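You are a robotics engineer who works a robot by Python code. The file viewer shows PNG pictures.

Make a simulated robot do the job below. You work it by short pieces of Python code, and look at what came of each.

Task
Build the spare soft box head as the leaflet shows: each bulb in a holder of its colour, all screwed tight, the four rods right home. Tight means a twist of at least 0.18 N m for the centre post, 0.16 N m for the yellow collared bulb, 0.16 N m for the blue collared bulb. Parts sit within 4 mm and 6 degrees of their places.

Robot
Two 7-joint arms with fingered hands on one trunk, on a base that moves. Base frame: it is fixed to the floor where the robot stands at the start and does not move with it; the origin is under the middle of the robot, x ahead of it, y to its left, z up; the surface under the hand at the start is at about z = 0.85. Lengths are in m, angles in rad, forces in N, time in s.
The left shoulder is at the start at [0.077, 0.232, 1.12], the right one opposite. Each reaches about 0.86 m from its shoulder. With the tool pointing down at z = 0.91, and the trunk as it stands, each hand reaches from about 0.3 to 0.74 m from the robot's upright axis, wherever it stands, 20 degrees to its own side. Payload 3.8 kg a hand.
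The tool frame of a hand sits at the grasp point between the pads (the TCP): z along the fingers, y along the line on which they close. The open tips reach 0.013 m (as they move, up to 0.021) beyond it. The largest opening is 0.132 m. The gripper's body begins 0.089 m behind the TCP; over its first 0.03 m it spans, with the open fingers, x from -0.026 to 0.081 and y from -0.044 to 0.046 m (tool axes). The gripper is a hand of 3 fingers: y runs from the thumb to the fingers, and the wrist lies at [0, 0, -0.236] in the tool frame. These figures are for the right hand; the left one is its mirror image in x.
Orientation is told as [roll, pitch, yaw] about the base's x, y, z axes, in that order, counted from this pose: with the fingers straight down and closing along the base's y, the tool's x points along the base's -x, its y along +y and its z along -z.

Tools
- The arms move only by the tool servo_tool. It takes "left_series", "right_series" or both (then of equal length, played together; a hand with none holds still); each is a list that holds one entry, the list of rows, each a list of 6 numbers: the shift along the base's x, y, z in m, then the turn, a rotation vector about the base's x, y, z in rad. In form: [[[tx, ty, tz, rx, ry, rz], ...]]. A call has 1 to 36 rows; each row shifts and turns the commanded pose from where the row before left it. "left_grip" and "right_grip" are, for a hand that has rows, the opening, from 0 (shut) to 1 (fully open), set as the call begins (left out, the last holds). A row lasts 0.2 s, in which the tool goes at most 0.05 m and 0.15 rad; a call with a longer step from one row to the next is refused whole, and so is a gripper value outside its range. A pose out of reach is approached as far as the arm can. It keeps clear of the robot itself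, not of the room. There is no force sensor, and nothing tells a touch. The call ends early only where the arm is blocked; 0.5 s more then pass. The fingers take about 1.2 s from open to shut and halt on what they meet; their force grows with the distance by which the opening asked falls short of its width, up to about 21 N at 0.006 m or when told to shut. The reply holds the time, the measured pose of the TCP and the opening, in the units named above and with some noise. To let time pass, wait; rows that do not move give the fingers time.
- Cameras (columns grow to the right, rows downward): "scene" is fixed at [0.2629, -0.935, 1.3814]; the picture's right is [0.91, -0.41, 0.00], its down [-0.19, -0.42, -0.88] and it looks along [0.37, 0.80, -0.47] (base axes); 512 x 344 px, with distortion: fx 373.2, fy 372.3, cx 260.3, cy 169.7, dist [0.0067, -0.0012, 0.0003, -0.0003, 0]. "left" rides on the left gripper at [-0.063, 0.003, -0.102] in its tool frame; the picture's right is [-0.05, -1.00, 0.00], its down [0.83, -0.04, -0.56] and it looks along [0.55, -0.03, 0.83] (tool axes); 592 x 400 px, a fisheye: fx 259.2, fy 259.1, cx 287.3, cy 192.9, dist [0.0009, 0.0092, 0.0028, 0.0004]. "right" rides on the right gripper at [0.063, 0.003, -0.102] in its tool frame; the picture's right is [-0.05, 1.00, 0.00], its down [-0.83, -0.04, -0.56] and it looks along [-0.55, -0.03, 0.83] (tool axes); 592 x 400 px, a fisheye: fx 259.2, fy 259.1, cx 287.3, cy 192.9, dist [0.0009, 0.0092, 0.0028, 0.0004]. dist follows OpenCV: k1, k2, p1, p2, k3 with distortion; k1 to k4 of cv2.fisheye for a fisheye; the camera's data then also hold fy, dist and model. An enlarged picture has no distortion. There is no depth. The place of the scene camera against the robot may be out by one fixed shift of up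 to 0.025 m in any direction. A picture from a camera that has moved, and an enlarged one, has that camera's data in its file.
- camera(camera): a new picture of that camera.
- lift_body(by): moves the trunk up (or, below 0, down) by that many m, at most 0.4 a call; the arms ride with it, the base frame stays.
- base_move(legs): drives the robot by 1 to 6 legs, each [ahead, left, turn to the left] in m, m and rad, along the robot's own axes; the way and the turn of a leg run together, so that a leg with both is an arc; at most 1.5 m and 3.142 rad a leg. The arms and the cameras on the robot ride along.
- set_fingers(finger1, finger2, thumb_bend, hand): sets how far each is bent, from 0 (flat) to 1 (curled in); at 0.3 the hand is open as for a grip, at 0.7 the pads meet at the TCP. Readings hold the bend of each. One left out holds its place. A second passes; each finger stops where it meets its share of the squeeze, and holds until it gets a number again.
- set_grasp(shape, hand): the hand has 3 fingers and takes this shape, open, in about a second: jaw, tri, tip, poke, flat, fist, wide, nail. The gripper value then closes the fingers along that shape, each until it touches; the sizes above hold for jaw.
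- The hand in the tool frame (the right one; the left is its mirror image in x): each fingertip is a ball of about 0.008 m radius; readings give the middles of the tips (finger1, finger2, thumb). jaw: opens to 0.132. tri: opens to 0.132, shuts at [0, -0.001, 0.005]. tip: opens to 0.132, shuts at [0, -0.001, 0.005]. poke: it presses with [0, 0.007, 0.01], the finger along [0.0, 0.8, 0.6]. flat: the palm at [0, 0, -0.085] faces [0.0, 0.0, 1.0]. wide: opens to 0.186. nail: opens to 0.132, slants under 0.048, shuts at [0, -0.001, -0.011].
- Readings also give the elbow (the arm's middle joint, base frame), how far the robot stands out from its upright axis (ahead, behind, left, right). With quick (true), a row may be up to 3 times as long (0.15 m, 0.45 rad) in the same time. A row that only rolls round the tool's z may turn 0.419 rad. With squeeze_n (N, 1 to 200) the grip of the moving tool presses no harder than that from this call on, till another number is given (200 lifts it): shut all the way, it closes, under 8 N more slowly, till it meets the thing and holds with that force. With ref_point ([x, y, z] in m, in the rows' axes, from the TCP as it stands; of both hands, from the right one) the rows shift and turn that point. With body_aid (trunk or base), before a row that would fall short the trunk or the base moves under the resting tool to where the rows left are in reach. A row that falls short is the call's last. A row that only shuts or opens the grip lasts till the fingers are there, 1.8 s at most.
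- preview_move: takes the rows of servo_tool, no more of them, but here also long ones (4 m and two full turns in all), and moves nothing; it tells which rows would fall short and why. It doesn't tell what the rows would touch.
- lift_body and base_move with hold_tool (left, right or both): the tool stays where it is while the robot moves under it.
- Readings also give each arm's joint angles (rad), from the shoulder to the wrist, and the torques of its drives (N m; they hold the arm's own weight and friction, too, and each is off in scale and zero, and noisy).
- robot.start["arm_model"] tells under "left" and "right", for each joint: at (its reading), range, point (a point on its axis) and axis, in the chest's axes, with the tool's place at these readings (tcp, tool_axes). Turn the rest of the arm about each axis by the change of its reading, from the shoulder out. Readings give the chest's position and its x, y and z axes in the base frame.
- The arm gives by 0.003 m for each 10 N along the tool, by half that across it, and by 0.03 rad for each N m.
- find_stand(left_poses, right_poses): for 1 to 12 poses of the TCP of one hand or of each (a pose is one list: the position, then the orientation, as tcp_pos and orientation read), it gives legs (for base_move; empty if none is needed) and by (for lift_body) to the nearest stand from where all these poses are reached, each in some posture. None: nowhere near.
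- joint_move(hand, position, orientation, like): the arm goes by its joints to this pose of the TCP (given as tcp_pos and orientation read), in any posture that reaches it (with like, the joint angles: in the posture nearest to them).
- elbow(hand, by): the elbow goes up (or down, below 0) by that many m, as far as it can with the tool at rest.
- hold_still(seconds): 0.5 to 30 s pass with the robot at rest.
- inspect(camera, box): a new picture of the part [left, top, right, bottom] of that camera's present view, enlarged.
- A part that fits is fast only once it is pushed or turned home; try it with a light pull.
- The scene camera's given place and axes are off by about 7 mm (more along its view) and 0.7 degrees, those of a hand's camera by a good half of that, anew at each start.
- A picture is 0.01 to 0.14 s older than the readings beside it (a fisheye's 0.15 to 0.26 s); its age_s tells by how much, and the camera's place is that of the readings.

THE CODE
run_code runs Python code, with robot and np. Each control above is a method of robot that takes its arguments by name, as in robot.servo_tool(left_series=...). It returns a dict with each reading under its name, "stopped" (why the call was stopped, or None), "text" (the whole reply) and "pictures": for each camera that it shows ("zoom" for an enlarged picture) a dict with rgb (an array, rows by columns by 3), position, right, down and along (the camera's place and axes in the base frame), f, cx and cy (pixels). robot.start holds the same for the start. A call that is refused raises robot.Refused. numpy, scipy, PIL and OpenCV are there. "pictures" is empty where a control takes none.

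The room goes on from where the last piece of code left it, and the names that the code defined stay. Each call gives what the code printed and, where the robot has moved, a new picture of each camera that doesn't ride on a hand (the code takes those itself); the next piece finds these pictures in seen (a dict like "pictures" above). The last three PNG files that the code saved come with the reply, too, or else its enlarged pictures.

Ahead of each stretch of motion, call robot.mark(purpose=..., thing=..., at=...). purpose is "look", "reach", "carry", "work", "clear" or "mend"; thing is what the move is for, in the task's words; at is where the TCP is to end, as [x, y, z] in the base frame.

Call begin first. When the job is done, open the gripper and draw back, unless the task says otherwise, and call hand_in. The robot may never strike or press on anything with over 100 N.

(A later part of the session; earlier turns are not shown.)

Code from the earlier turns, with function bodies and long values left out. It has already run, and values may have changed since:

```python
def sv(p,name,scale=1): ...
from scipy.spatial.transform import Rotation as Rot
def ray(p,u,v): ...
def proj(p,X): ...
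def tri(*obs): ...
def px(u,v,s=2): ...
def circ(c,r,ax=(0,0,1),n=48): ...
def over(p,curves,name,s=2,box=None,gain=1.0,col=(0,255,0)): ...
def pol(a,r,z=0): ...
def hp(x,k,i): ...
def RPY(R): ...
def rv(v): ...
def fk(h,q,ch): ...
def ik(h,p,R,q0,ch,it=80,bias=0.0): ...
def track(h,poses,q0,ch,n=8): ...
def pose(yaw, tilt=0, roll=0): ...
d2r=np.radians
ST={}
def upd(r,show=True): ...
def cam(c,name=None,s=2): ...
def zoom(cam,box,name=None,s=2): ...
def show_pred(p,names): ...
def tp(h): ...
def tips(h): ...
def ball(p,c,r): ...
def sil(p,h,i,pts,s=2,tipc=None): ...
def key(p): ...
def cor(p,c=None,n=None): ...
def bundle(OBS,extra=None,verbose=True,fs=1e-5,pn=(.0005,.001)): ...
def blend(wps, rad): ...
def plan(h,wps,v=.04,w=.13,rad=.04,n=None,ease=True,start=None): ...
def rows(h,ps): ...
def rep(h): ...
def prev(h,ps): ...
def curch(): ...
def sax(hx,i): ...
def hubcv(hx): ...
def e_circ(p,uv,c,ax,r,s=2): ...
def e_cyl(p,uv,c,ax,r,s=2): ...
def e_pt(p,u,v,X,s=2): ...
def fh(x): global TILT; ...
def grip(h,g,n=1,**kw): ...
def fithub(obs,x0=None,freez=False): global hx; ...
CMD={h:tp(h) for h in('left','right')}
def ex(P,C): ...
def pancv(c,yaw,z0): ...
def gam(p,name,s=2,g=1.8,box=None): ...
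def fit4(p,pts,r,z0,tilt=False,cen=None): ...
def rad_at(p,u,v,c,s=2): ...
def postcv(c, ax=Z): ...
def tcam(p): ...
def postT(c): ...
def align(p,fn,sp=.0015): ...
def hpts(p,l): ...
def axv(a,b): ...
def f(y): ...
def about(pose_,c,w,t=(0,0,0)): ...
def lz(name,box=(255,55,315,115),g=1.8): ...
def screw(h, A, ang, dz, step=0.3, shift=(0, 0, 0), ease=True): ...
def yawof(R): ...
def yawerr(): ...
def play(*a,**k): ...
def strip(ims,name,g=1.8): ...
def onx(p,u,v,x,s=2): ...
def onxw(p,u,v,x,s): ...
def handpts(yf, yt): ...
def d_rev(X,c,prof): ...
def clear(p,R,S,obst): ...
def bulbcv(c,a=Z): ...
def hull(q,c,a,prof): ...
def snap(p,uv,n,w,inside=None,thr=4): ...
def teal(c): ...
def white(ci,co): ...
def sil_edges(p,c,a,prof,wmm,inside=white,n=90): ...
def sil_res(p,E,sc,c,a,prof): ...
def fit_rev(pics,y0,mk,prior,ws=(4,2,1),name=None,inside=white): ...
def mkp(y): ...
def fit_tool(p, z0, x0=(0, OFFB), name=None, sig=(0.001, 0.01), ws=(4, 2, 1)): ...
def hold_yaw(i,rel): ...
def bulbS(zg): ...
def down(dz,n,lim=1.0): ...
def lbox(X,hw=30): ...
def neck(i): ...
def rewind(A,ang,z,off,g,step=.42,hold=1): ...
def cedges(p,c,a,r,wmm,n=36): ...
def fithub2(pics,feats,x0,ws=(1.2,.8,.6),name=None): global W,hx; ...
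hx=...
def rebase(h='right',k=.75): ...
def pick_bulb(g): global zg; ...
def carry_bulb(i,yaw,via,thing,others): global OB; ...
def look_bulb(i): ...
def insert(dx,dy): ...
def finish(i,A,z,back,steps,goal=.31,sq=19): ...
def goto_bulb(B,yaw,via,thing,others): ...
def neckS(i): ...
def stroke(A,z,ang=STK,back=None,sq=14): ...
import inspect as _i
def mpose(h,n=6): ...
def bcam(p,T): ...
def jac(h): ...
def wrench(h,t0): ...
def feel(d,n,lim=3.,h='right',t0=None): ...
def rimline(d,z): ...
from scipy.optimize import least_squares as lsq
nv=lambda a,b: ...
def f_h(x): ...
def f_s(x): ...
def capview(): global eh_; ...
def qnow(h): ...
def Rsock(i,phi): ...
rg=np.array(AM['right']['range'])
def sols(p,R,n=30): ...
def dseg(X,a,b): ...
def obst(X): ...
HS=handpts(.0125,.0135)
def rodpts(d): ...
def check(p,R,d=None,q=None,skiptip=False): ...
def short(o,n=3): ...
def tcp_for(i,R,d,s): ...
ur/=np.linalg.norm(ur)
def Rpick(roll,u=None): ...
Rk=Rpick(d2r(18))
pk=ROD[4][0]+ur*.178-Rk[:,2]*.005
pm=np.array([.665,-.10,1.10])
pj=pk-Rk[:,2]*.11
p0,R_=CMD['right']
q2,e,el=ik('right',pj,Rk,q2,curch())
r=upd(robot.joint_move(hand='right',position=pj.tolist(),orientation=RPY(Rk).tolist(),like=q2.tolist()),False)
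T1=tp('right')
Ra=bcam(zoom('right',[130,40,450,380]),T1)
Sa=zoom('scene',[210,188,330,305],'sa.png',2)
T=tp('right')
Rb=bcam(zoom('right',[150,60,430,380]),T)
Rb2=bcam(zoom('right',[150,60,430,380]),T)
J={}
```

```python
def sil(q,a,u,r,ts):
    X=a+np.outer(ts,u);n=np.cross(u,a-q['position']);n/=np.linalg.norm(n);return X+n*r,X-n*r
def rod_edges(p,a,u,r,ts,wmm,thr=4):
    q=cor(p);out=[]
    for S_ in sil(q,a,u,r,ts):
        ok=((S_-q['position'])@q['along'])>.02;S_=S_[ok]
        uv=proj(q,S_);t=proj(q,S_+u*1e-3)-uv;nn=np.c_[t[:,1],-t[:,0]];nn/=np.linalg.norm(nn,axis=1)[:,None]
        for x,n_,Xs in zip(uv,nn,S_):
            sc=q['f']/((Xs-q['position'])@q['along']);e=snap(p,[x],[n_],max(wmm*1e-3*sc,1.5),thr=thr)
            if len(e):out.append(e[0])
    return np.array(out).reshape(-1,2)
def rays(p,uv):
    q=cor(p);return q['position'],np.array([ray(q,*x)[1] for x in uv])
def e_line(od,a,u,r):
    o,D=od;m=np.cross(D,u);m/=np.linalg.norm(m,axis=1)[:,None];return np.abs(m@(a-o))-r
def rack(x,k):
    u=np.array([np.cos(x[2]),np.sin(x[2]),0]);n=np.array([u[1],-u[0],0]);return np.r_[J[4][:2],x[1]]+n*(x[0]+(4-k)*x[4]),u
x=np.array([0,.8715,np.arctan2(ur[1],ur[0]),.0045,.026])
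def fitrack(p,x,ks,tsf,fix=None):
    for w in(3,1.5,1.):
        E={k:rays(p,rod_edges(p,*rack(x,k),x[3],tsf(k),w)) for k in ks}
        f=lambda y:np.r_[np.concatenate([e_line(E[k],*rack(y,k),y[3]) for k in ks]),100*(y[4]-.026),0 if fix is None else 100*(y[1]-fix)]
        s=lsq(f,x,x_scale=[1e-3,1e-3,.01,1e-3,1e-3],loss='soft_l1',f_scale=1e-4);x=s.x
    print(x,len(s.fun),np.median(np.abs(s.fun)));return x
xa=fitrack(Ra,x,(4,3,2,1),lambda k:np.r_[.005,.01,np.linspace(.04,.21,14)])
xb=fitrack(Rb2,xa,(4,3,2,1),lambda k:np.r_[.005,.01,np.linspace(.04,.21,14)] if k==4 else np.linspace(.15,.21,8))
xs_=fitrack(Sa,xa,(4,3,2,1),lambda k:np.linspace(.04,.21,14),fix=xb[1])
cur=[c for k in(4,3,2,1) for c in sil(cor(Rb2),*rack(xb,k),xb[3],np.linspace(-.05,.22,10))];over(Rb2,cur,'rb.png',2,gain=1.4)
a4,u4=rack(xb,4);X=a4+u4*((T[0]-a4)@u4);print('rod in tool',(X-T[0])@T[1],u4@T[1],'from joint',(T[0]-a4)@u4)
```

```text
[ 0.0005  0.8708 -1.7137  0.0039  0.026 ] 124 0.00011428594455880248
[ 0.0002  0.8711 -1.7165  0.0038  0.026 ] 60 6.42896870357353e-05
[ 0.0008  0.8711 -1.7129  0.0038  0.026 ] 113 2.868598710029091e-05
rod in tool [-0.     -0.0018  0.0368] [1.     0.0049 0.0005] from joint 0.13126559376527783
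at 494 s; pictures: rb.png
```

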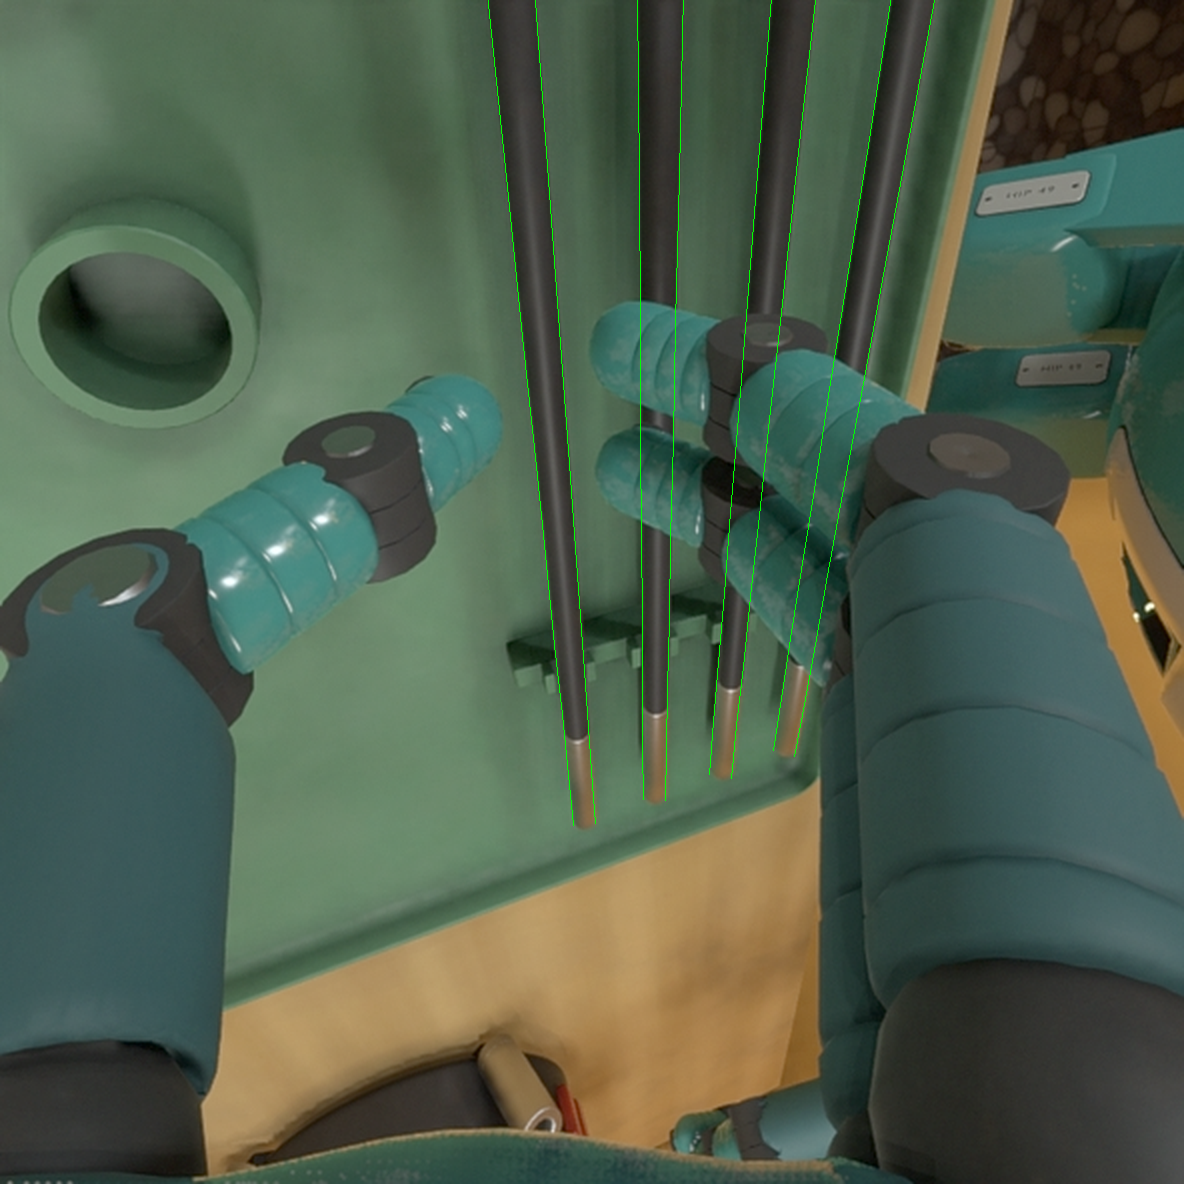

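```python
RK=xb.copy();ur=rack(RK,4)[1];Rk=Rpick(d2r(20));RODOFF=np.array([0,.0004,.0042])
def rodtool(k,ks,x0=None):
    global RK
    T=tp('right');p=bcam(zoom('right',[150,40,430,380]),T)
    x=fitrack(p,RK,ks,lambda j:np.r_[.004,.008,.035,.05,.07,.09,np.linspace(.155,.2,6)] if j==k else np.linspace(.165,.2,6),fix=None if len(ks)>2 else RK[1])
    a,u=rack(x,k);X=a+u*((T[0]-a)@u);v=(X-T[0])@T[1];print('rod in tool',v,u@T[1])
    over(p,[c for j in ks for c in sil(cor(p),*rack(x,j),x[3],np.linspace(-.05,.22,10))],'rb.png',2,gain=1.4);return v,u@T[1]
a4,u4=rack(RK,4);G=a4+u4*.131;off=CMD['right'][0]-T[0]
pg=G-Rk@RODOFF+off
play(right=plan('right',[(pg-Rk[:,2]*.011,Rk)],v=.008),right_grip=.09);print(ST['right_fingertips'])
v,uu=rodtool(4,(4,3,2,1))
```

```text
right t 497.3 tcp [ 0.5448 -0.3829  0.884 ] err mm [-1.3 -0.5 -0.8] mrad [ 5. -1. -1.] w 0.0112 
   q [1.766, 2.131, -1.627, 2.04, -1.108, 1.477, 0.77] tq [3.95, 3.09, 4.89, -0.71, 0.27, 0.26, 0.04] elb [0.3893, -0.5498, 1.1993]
[[0.0118, 0.0139, 0.0047], [-0.0124, 0.0143, 0.0044], [-0.0001, -0.0146, 0.0034]]
[ 0.0018  0.8709 -1.7113  0.0038  0.026 ] 56 5.89355697514385e-05
rod in tool [0.0001 0.0011 0.0144] [ 1.     -0.0042 -0.0069]
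at 498 s; pictures: scene, rb.png
```

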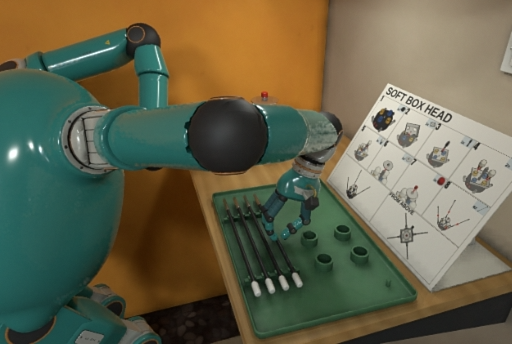

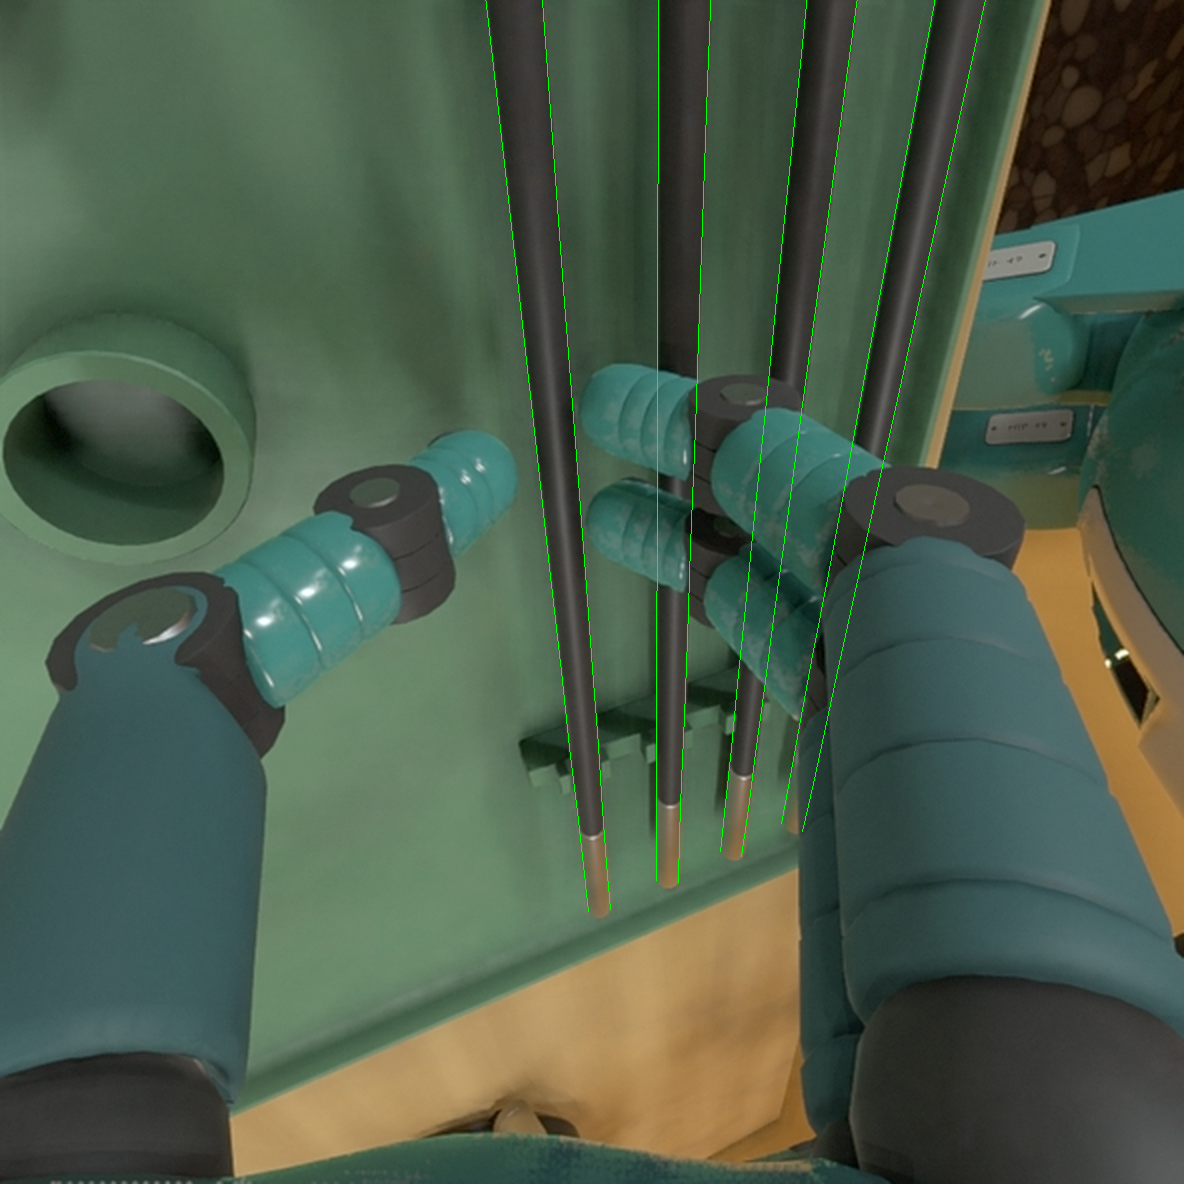

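```python
p0,R_=CMD['right'];t0=np.array(ST['right_joint torques'])
play(right=plan('right',[(p0+R_@[0,.0006,.0108],R_)],v=.005));print(wrench('right',t0)[:3])
grip('right',0,n=3,squeeze_n=7,show=False);print(ST['right_fingertips'])
za=zoom('right',[220,140,350,250])['rgb']
grip('right',0,n=2,squeeze_n=16);print(ST['right_fingertips'],wrench('right',t0)[:3])
zb=zoom('right',[220,140,350,250])['rgb'];strip([za,zb],'z.png',1.5)
zoom('scene',[255,212,305,252],'s.png');
```

```text
right t 500.9 tcp [ 0.541  -0.3818  0.8746] err mm [-0.9 -0.  -0.2] mrad [ 6.  2. -3.] w 0.0112 
   q [1.749, 2.129, -1.642, 2.056, -1.117, 1.442, 0.771] tq [4.1, 3.69, 4.73, -0.26, 0.14, 0.12, 0.1] elb [0.3893, -0.5498, 1.1993]
[-0.0278  0.1765  0.4223]
[[0.0113, 0.0096, 0.0054], [-0.0113, 0.0113, 0.0048], [0.0, -0.0105, 0.0042]]
right t 503.7 tcp [ 0.541  -0.3817  0.8745] err mm [-0.9  0.1 -0.3] mrad [ 6.  2. -3.] w 0.0051 
   q [1.749, 2.129, -1.642, 2.056, -1.117, 1.442, 0.773] tq [4.28, 3.7, 4.99, -0.52, 0.21, 0.22, 0.07] elb [0.3893, -0.5498, 1.1993]
[[0.0113, 0.0096, 0.0054], [-0.0115, 0.0101, 0.0049], [0.0, -0.0105, 0.0042]] [-0.1428  0.2926 -0.8508]
at 505 s; pictures: scene, z.png, s.png
```

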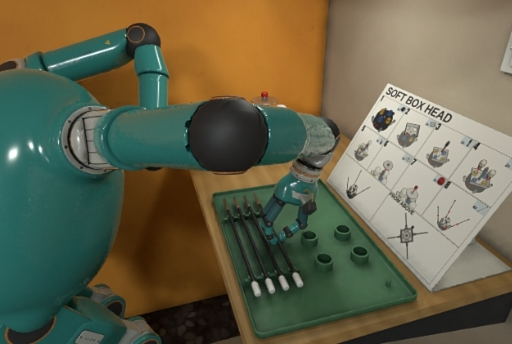

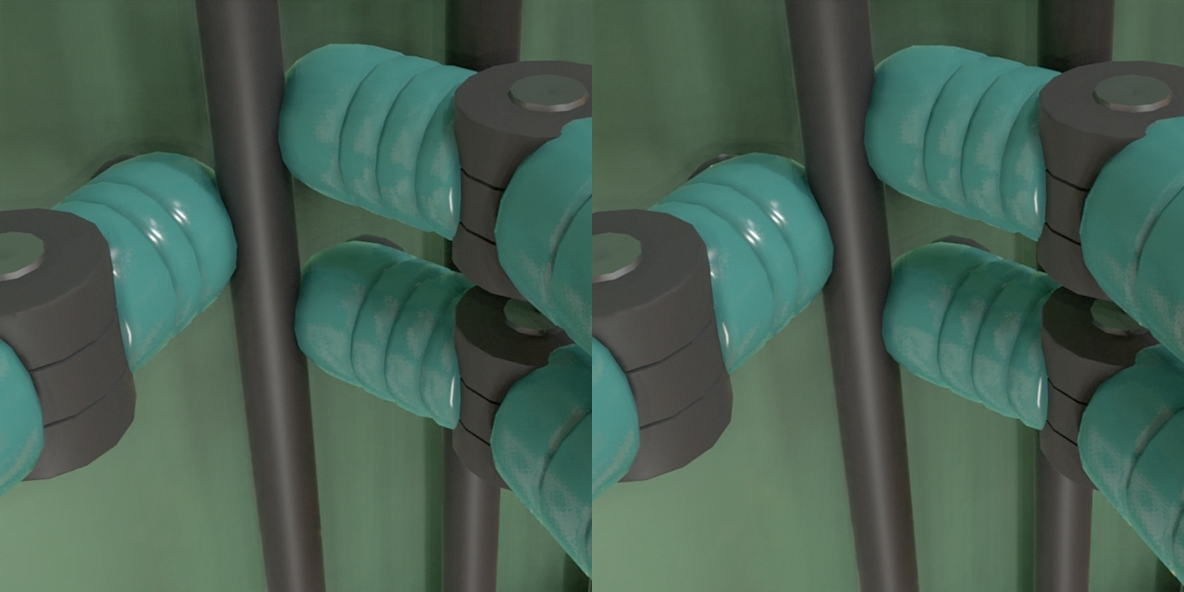

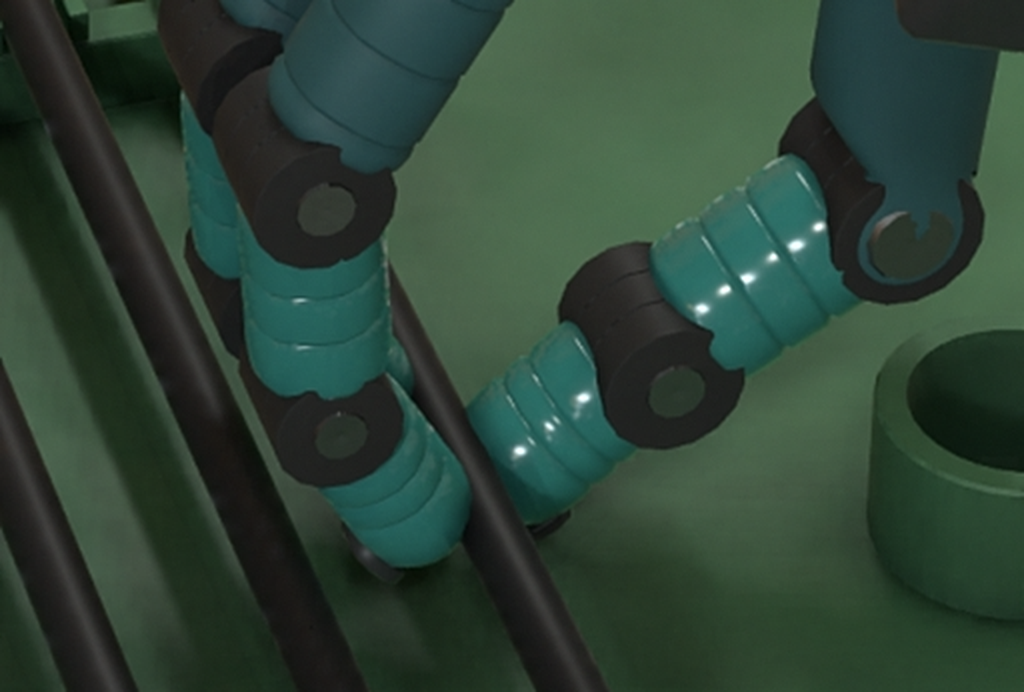

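```python
from scipy.optimize import minimize
from math import comb
_LC={}
def obst_cache():
    t,Rt,pt,_=fk('left',qnow('left'),curch());_LC['v']=(t,Rt,pt)
_src=_i.getsource(obst).replace("t,Rt,pt,_=fk('left',qnow('left'),curch())","t,Rt,pt=_LC['v']");exec(_src);obst_cache()
def bez(C,s):
    n=len(C)-1;return sum(comb(n,k)*((1-s)**(n-k)*s**k)[:,None]*C[k] for k in range(n+1))
def sst(s,a,b): x=np.clip((s-a)/(b-a),0,1);return x*x*(3-2*x)
def mkpath(A_,B_,v,da,db,n=24,w0=None):
    s=np.linspace(0,1,n+1);C=[A_[0],A_[0]+da,(A_[0]+B_[0])/2+v[:3],(A_[0]+B_[0])/2+v[3:6],B_[0]+db,B_[0]];Pp=bez(C,s)
    w=Rot.from_matrix(B_[1]@A_[1].T).as_rotvec() if w0 is None else w0;u=sst(s,.04,.97)
    return [(Pp[k],rv(v[6:9]*np.sin(np.pi*u[k])+v[9:12]*np.sin(2*np.pi*u[k]))@rv(w*u[k])@A_[1]) for k in range(n+1)]
HSs=HS[::3]
def pathcost(v,A_,B_,da,db,d,q0,want=.045,verbose=False):
    ps=mkpath(A_,B_,v,da,db,n=14);c=0;q=q0.copy();ch=curch();S=HSs if d is None else np.vstack([HSs,rodpts(d)]);Xs=[];rs=[];qs=[q]
    for k,(p,R) in enumerate(ps[1:],1):
        q,e,el=ik('right',p,R,q,ch,it=8);qs.append(q);pt=fk('right',q,ch)[2]
        c+=3e3*max(e-.001,0)**2+.5*(np.maximum(.3-np.minimum(q-rg[:,0],rg[:,1]-q),0)**2).sum()+3*max(.75-q[3],0)**2+max(.3-abs(q[5]),0)**2
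        Xs.append(np.vstack([S[:,:3]@R.T+p,np.linspace(pt[3],pt[5],4)]));rs.append(np.r_[S[:,3],np.full(4,.058)])
        if d is not None:
            Xr=rodpts(d)[:,:3]@R.T+p;c+=300*max(want+.065-min(dseg(Xr,pt[3],pt[5]).min(),dseg(Xr,pt[1],pt[3]).min()),0)**2
    m=len(Xs);o=obst(np.vstack(Xs));r=np.concatenate(rs)
    for kx,dd in o.items():
        dm=(dd-r).reshape(m,-1).min(1);lim=np.full(m,want);lim[-2:]=np.minimum(want,dm[-1]+np.array([.005,0]));lim[0]=min(want,.01);c+=300*(np.maximum(lim-dm,0)**2).sum()
    qs=np.array(qs);Pp=np.array([p for p,R in ps]);Tp=np.array([p-R[:,0]*(d or 0) for p,R in ps])
    c+=.05*14*(np.diff(qs,axis=0)**2).sum()/10+.15*14*((np.diff(Pp,axis=0)**2).sum()+(np.diff(Tp,axis=0)**2).sum())/2
    return c
def optpath(A_,B_,da,db,d,q0,v0=None,it=25,want=.045):
    sc=np.r_[[.1]*6,[.4]*6];v0=np.zeros(12) if v0 is None else v0
    s=minimize(lambda y:pathcost(y*sc,A_,B_,da,db,d,q0,want),v0/sc,method='L-BFGS-B',options=dict(maxiter=it,eps=2e-2));print('cost',s.fun,s.x*sc);return s.x*sc
def showpath(ps,d,q0,every=2):
    q=q0.copy();np.set_printoptions(precision=2)
    for k,(p,R) in enumerate(ps):
        q,e,el=ik('right',p,R,q,curch(),it=20)
        if k%every==0 or k==len(ps)-1:print(k,p,'tip',p-R[:,0]*(d or 0),q,round(e,3),short(check(p,R,d,q)))
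    np.set_printoptions(precision=4)
def resample(ps,v=.04,w=.14):
    ds=[max(np.linalg.norm(b[0]-a[0])/v,Rot.from_matrix(b[1]@a[1].T).magnitude()/w,1e-9) for a,b in zip(ps,ps[1:])];S=np.r_[0,np.cumsum(ds)];L=S[-1]
    prof=lambda m:np.minimum(1,np.minimum((np.arange(m)+1)/2.5,(m-np.arange(m))/3.))
    m=1
    while prof(m).sum()<L:m+=1
    out=[]
    for s in np.cumsum(prof(m))/prof(m).sum()*L:
        i=min(max(np.searchsorted(S,s),1),len(S)-1);f=np.clip((s-S[i-1])/(S[i]-S[i-1]),0,1);a,b=ps[i-1],ps[i]
        out.append((a[0]+(b[0]-a[0])*f,rv(Rot.from_matrix(b[1]@a[1].T).as_rotvec()*f)@a[1]))
    out[-1]=ps[-1];return out
import time;tt=time.time()
dG=.181;p0,R_=CMD['right'];A_=(p0+[0,0,.03],R_);R0s=Rsock(0,d2r(28));B_=(tcp_for(0,R0s,dG,.03),R0s)
da=np.array([0,0,.12]);db=sax(hx,0)*.08
v0s=optpath(A_,B_,da,db,dG,qnow('right'),np.r_[.0,-.05,.18,.12,.1,.22,np.zeros(6)]);print(time.time()-tt)
showpath(mkpath(A_,B_,v0s,da,db),dG,qnow('right'))
```

```text
cost 0.16301126248614706 [ 0.1351 -0.0405 -0.0452  0.1884  0.2564  0.3474  0.367  -0.0572  0.3387 -0.1002 -0.1425  0.1339]
67.78801655769348
0 [ 0.54 -0.38  0.9 ] tip [ 0.57 -0.2   0.9 ] [ 1.79  2.15 -1.58  2.05 -1.09  1.54  0.79] 0.0 table 9 larm 132 leaf 172
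2 [ 0.56 -0.37  0.94] tip [ 0.58 -0.19  0.95] [ 1.85  2.11 -1.48  2.   -1.05  1.66  0.82] 0.0 table 49 larm 118 pan 154
4 [ 0.6  -0.33  0.98] tip [ 0.59 -0.15  0.98] [ 1.92  1.98 -1.39  1.95 -1.09  1.69  0.76] 0.0 table 81 larm 89 pan 123
6 [ 0.66 -0.27  1.01] tip [ 0.59 -0.1   1.02] [ 1.99  1.83 -1.32  1.9  -1.2   1.65  0.57] 0.0 larm 68 hub 98 table 111
8 [ 0.71 -0.19  1.04] tip [ 0.59 -0.06  1.04] [ 2.03  1.7  -1.26  1.82 -1.3   1.5   0.26] 0.0 leaf 57 larm 71 hub 81
10 [ 0.77 -0.12  1.08] tip [ 0.61 -0.03  1.07] [ 2.02  1.57 -1.2   1.67 -1.31  1.3  -0.07] 0.0 leaf 36 hub 67 larm 96
12 [ 0.81 -0.04  1.12] tip [0.64 0.02 1.09] [ 2.    1.42 -1.15  1.47 -1.26  1.12 -0.34] 0.0 hub 46 wall 75 leaf 129
14 [0.84 0.03 1.15] tip [0.67 0.07 1.1 ] [ 2.    1.25 -1.1   1.3  -1.28  0.96 -0.52] 0.0 hub 46 wall 51 pan 155
16 [0.86 0.09 1.17] tip [0.71 0.12 1.08] [ 2.01  1.11 -1.09  1.17 -1.35  0.84 -0.73] 0.0 wall 45 hub 55 pan 136
18 [0.88 0.13 1.17] tip [0.75 0.13 1.04] [ 2.01  0.98 -1.07  1.05 -1.39  0.78 -1.04] 0.0 hub 49 wall 59 pan 101
20 [0.88 0.16 1.15] tip [0.78 0.13 1.  ] [ 1.99  0.9  -1.05  0.96 -1.37  0.77 -1.38] 0.0 hub 43 pan 74 wall 79
22 [0.87 0.17 1.12] tip [0.8  0.12 0.96] [ 1.94  0.87 -1.03  0.96 -1.37  0.75 -1.58] 0.0 hub 49 pan 56 wall 57
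24 [0.86 0.16 1.08] tip [0.79 0.11 0.93] [ 1.87  0.92 -1.05  1.09 -1.4   0.68 -1.55] 0.0 hub 36 pan 42 wall 59
at 505 s; pictures: none, as the robot has not moved
```

```python
robot.mark(purpose='carry',thing='rod',at=tcp_for(0,R0s,dG,-.04).tolist())
play(right=plan('right',[A_],v=.012));print(ST['right_fingertips'])
T=tp('right');Rh=tcam(zoom('right',[230,20,350,370]));Rt_=tcam(zoom('right',[255,295,325,365]));Sh=zoom('scene',[225,165,325,290])
def fitrod_s(p,a,u,ts,r=.0038):
    # plane of the rod as one camera sees it
    n=np.cross(u,a-cor(p)['position']);n/=np.linalg.norm(n);x=np.zeros(2)
    L=lambda x:(a+n*x[0],(u+n*x[1])/np.linalg.norm(u+n*x[1]))
    for w in(4,1.5,1):
        E=rays(p,rod_edges(p,*L(x),r,ts,w));s=lsq(lambda y:e_line(E,*L(y),r),x,x_scale=[1e-3,.01],loss='soft_l1',f_scale=1e-4);x=s.x
    return E,x,np.median(np.abs(s.fun))
Eh,x,m=fitrod_s(Rh,np.array([0,0,.004]),np.array([1.,0,0]),np.r_[np.linspace(-.12,-.03,10),np.linspace(.03,.075,6)]);print(x,m)
Es,x,m=fitrod_s(Sh,T[0]+T[1]@[0,0,.004],T[1][:,0],np.r_[np.linspace(-.12,-.07,4),np.linspace(.02,.1,10)]);print(x,m)
def Lt(y): u=np.array([1,y[2],y[3]]);return np.array([0,y[0],y[1]]),u/np.linalg.norm(u)
f=lambda y:np.r_[e_line(Eh,*Lt(y),y[4]),e_line(Es,T[0]+T[1]@Lt(y)[0],T[1]@Lt(y)[1],y[4])]
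s=lsq(f,[0,.004,0,0,.0038],x_scale=[1e-3,1e-3,.01,.01,1e-3],loss='soft_l1',f_scale=1e-4);print(s.x,np.median(np.abs(s.fun)));a_,u_=Lt(s.x)
over(Rt_,list(sil(cor(Rt_),a_,u_,.0038,np.linspace(-.181,-.1,5)))+[circ(a_-u_*.181,.0038,u_),circ(a_-u_*.131,.0038,u_)],'z.png',2,gain=1.4)
over(Sh,list(sil(cor(Sh),T[0]+T[1]@a_,T[1]@u_,.0038,np.linspace(-.181,.139,5))),'s.png',2,gain=1.4)
```

```text
right t 506.6 tcp [ 0.5431 -0.3809  0.9043] err mm [ 1.2  0.9 -0.5] mrad [ 6.  2. -3.] w 0.0051 
   q [1.772, 2.155, -1.569, 2.054, -1.08, 1.532, 0.785] tq [4.41, 3.62, 5.21, -1.04, 0.28, 0.27, 0.08] elb [0.3764, -0.5541, 1.2028]
[[0.0113, 0.0096, 0.0054], [-0.0115, 0.0101, 0.0049], [0.0, -0.0105, 0.0042]]
[-0.0003  0.0149] 8.994675263355339e-05
[-0.0006  0.0189] 4.431273434146233e-05
[ 0.0002  0.0046 -0.0137 -0.0131  0.0038] 6.76270459787718e-05
at 507 s; pictures: scene, z.png, s.png
```

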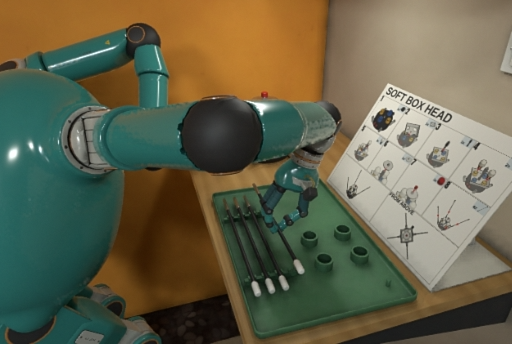

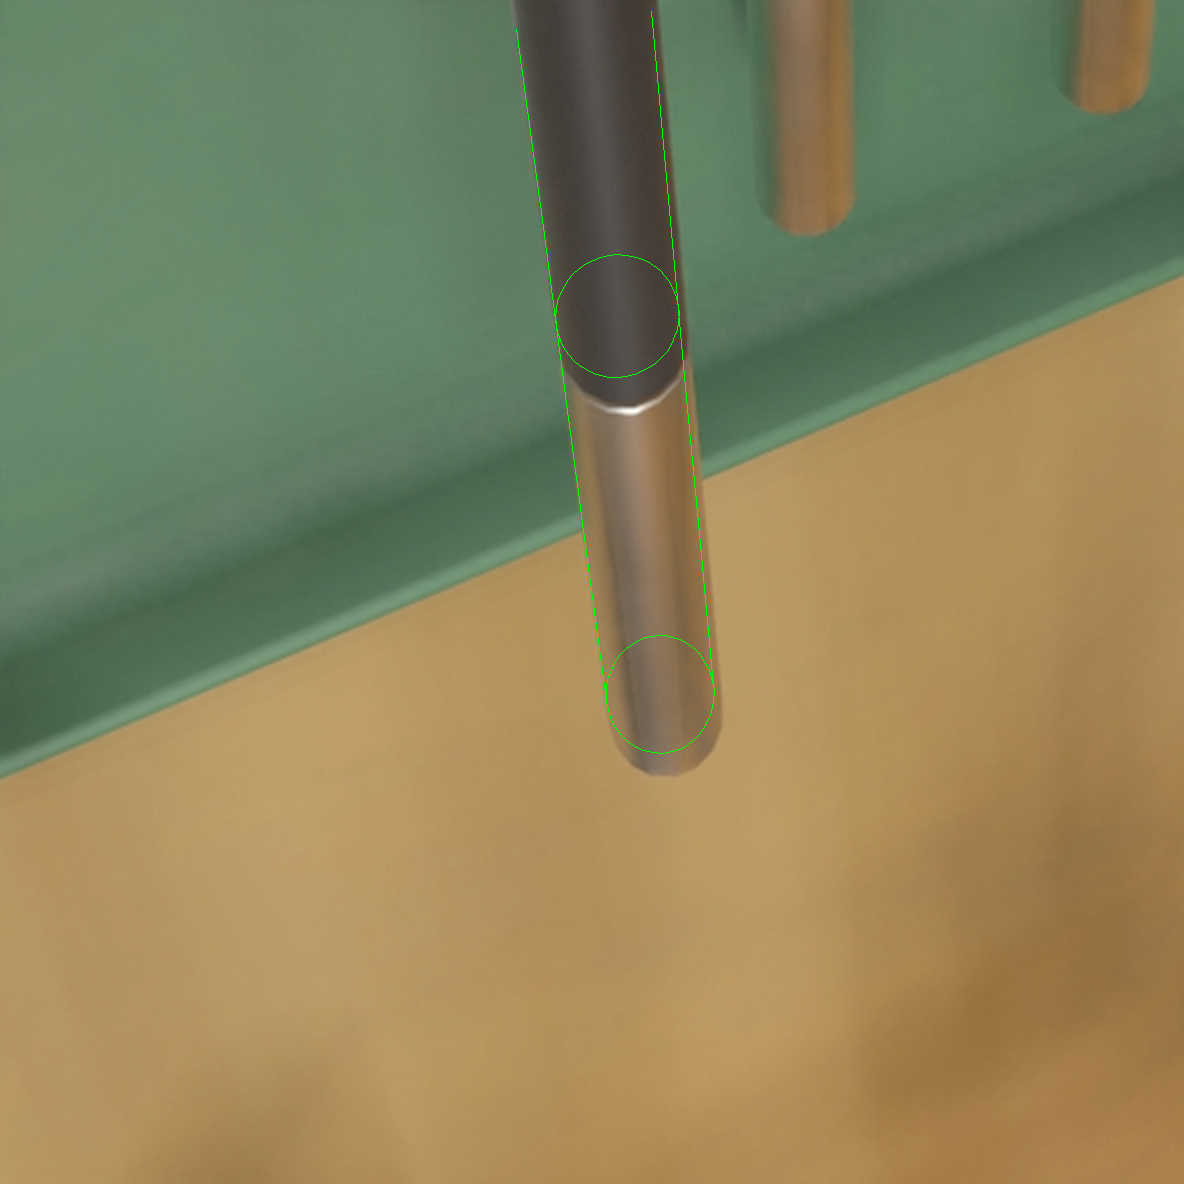

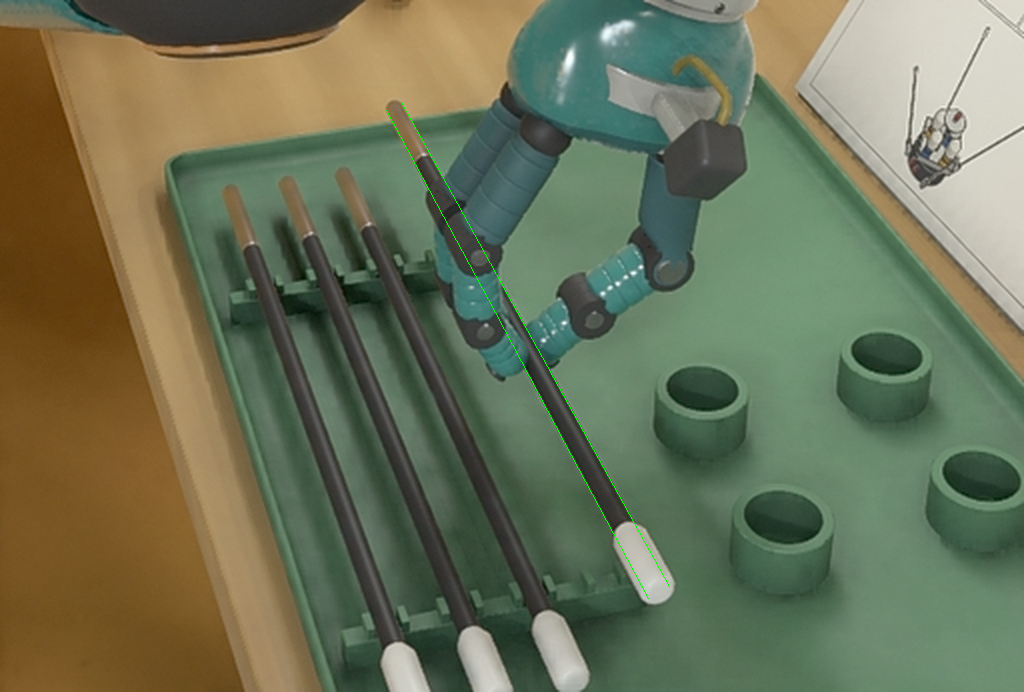

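```python
def along(p,uv,a,u,r=.004):
    o,d=ray(cor(p),*px(*uv));n=(o-a)-u*((o-a)@u);n/=np.linalg.norm(n);b=a+n*r
    return np.linalg.lstsq(np.c_[u,-d],o-b,rcond=None)[0][0]
a4,u4=rack(xb,4);tj,tt_=along(Rb2,(577,740),a4,u4),along(Rb2,(584,828),a4,u4);print('rack: joint',tj,'tip',tt_,'ferrule',tj-tt_)
a4a,u4a=rack(xa,4);print(along(Ra,(576,603),a4a,u4a),along(Ra,(583,680),a4a,u4a))
print('grasp along',(np.array([.541,-.3817,.8745])-a4)@u4-tt_)
print('hand: joint',along(Rt_,(628,409),a_,u_),'tip',along(Rt_,(668,776),a_,u_))
```

```text
rack: joint 0.0029156014144970386 tip -0.04507318883617284 ferrule 0.04798879025066988
0.0036342664775079743 -0.04559492472877268
grasp along 0.1770923002678961
hand: joint -0.13439184844884278 tip -0.184053721359789
at 507 s; pictures: none, as the robot has not moved
```

```python
def rodframe(u): z=np.cross(u,[0,1,0]);z/=np.linalg.norm(z);return np.c_[u,np.cross(z,u),z]
uT=np.array([1,-.0137,-.003]);uT/=np.linalg.norm(uT);tipT=np.array([0,.0002,.004])-uT*.178;dG=.178
def sockpose(i,phi,s,M=None):
    R=Rsock(i,phi)@rodframe(uT).T;return (hp(hx,'M',i) if M is None else M)+sax(hx,i)*s-R@tipT,R
A_=CMD['right'];B_=sockpose(0,d2r(28),.022)
v=v0s+np.r_[-.03,0,.07,-.02,0,.02,np.zeros(6)]
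pth=mkpath(A_,B_,v,da,db,n=48);showpath(pth,dG,qnow('right'),4)
ps=resample(pth,v=.036,w=.12);print(len(ps));prev('right',ps)
```

```text
0 [ 0.54 -0.38  0.9 ] tip [ 0.57 -0.21  0.9 ] [ 1.77  2.15 -1.57  2.05 -1.08  1.54  0.79] 0.0 table 9 larm 135 leaf 172
4 [ 0.56 -0.37  0.95] tip [ 0.58 -0.19  0.95] [ 1.83  2.12 -1.46  2.01 -1.04  1.67  0.82] 0.0 table 52 larm 120 pan 157
8 [ 0.6  -0.33  0.99] tip [ 0.58 -0.15  0.99] [ 1.92  2.   -1.36  1.96 -1.07  1.72  0.77] 0.0 table 92 larm 93 pan 132
12 [ 0.65 -0.27  1.02] tip [ 0.58 -0.1   1.03] [ 2.    1.85 -1.27  1.92 -1.17  1.7   0.59] 0.0 larm 78 hub 110 table 129
16 [ 0.7  -0.19  1.07] tip [ 0.57 -0.07  1.07] [ 2.05  1.71 -1.2   1.83 -1.27  1.57  0.29] 0.0 leaf 79 larm 82 hub 103
20 [ 0.75 -0.12  1.11] tip [ 0.59 -0.03  1.09] [ 2.05  1.58 -1.15  1.69 -1.29  1.37 -0.03] 0.0 leaf 55 hub 90 larm 109
24 [ 0.79 -0.04  1.14] tip [0.62 0.02 1.12] [ 2.03  1.43 -1.1   1.5  -1.27  1.18 -0.28] 0.0 hub 71 wall 90 leaf 132
28 [0.83 0.03 1.17] tip [0.66 0.07 1.12] [ 2.01  1.27 -1.07  1.35 -1.3   1.01 -0.46] 0.0 wall 65 hub 68 pan 175
32 [0.85 0.09 1.18] tip [0.7  0.12 1.09] [ 2.01  1.13 -1.06  1.23 -1.38  0.87 -0.66] 0.0 wall 56 hub 65 pan 151
36 [0.87 0.13 1.17] tip [0.73 0.13 1.05] [ 2.    1.01 -1.06  1.11 -1.43  0.79 -0.97] 0.0 hub 50 wall 67 pan 106
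40 [0.87 0.16 1.15] tip [0.77 0.13 1.  ] [ 1.97  0.92 -1.03  1.02 -1.41  0.76 -1.32] 0.0 hub 37 pan 70 wall 82
44 [0.87 0.16 1.11] tip [0.79 0.12 0.96] [ 1.92  0.89 -1.02  1.02 -1.4   0.74 -1.53] 0.0 hub 44 pan 50 wall 59
48 [0.86 0.16 1.07] tip [0.79 0.11 0.92] [ 1.85  0.93 -1.04  1.13 -1.44  0.67 -1.51] 0.0 hub 28 pan 38 table 60
30
every row is in reach
right fingertips at the last pose, as now bent (base frame): [[0.875, 0.162, 1.08], [0.865, 0.156, 1.059], [0.853, 0.168, 1.075]]
at 509 s; pictures: scene
```

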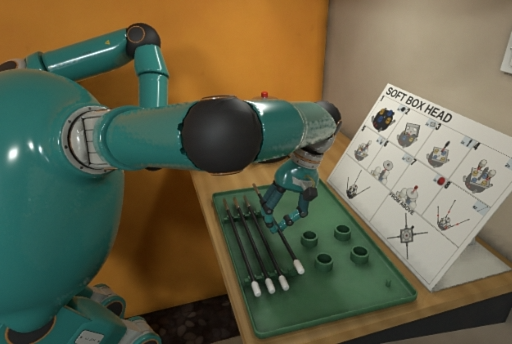

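```python
play(right=ps);T=tp('right');print(ST['right_fingertips'],curch()[0])
Rp=cam('right','r.png',2)
Rt2=tcam(zoom('right',[255,295,325,365]));Rb_=bcam(Rt2,T)
over(Rb_,[circ(hp(hx,'M',0),.0097,sax(hx,0)),circ(hp(hx,'M',0),.0045,sax(hx,0)),circ(T[0]+T[1]@tipT,.004,T[1]@uT)],'z.png',2,gain=1.6)
```

```text
right t 517.8 tcp [0.8589 0.1607 1.074 ] err mm [-0.9  0.5 -0.5] mrad [1. 2. 1.] w 0.0052 
   q [1.819, 0.923, -1.025, 1.133, -1.454, 0.675, -1.506] tq [18.69, 4.8, 6.1, 0.85, 0.19, -0.76, 0.01] elb [0.5978, -0.2679, 1.1173]
[[0.0121, 0.0084, 0.005], [-0.0115, 0.0101, 0.0049], [-0.0001, -0.0091, 0.0024]] [ 0.1344 -0.0691  1.1024]
at 519 s; pictures: scene, r.png, z.png
```

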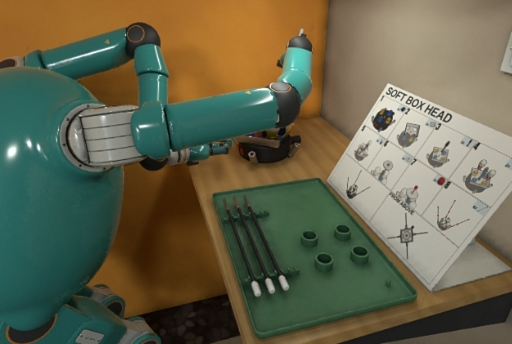

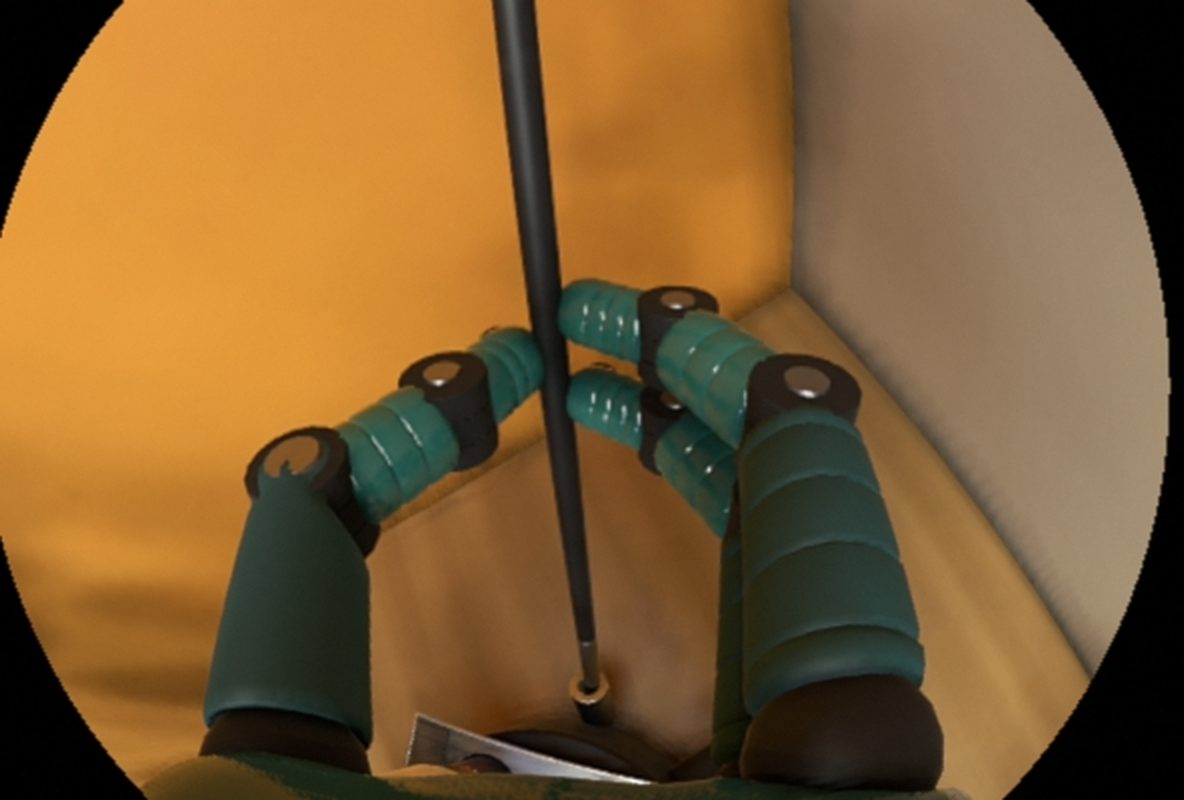

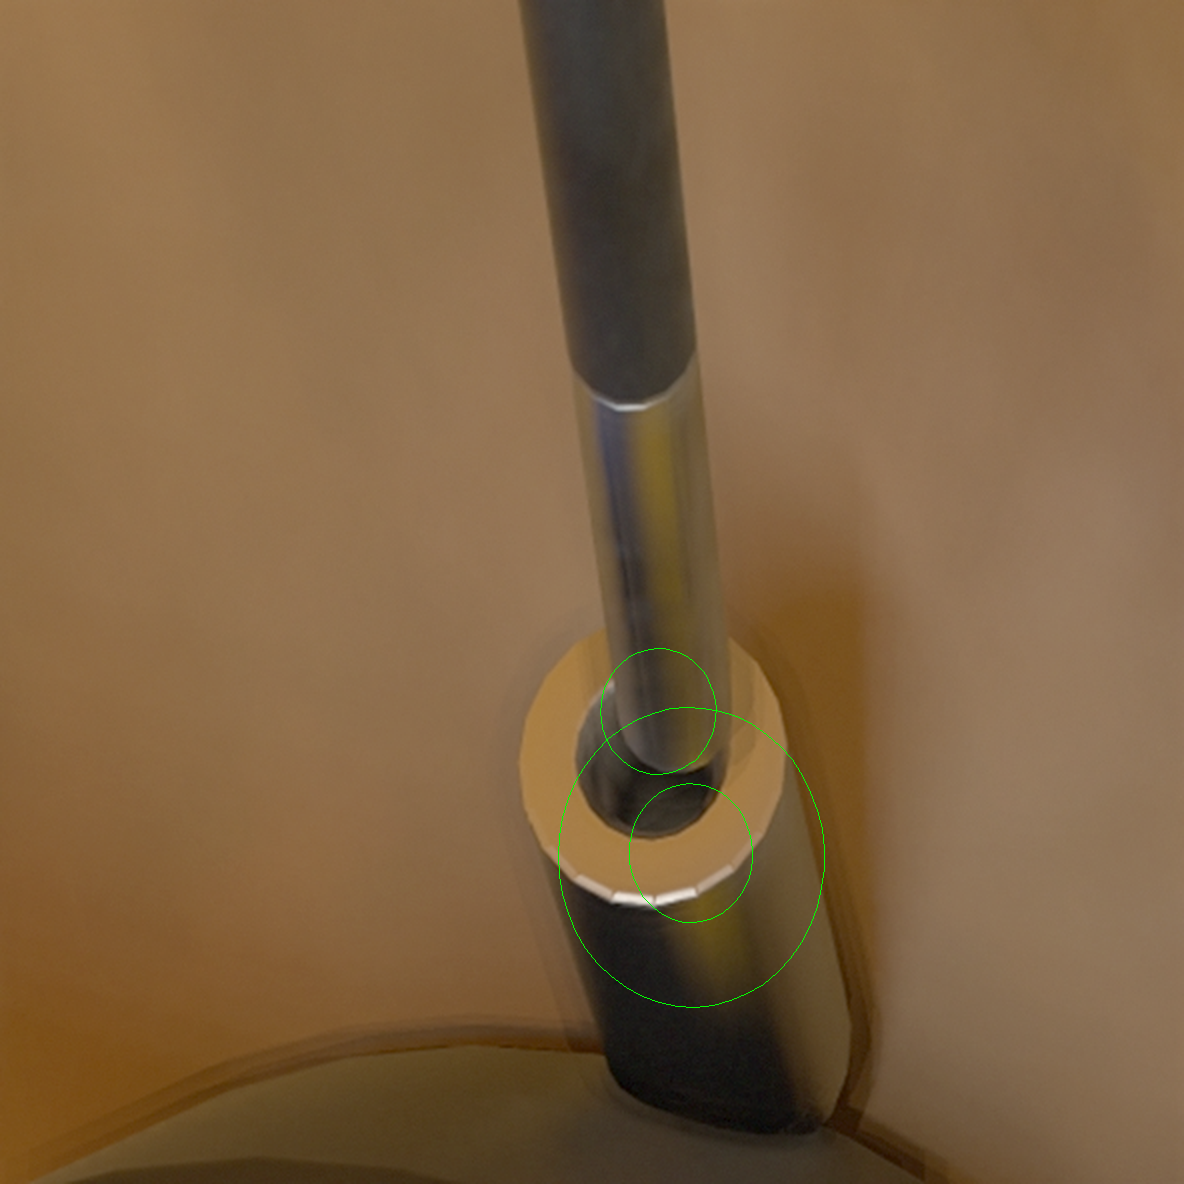

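```python
def hubcurves():
    c=np.r_[hx[:2],0];cur=[circ(hp(hx,'M',i),.0097,sax(hx,i)) for i in range(4)]+[np.array([hp(hx,'M',i),hp(hx,'M',i)-sax(hx,i)*.045]) for i in range(4)]
    cur+=[np.array([c+pol(hx[2]+k*np.pi/2,.0735*2**.5,.936) for k in range(5)])]
    return cur
over(Ra,hubcurves(),'ra.png',3,box=(80,400,400,592),gain=1.5)
Zw=bcam(zoom('right',[190,290,390,400]),T);over(Zw,hubcurves(),'z.png',2,gain=1.8)
rodc=lambda T:[np.array([T[0]+T[1]@(tipT+uT*s) for s in np.linspace(0,.32,8)])]
Sw=zoom('scene',[235,10,335,170]);over(Sw,hubcurves()+rodc(T)+[ball(Sw,t,.008) for t in tips('right')],'s.png',3,gain=1.5)
```

```text
at 522 s; pictures: ra.png, z.png, s.png
```

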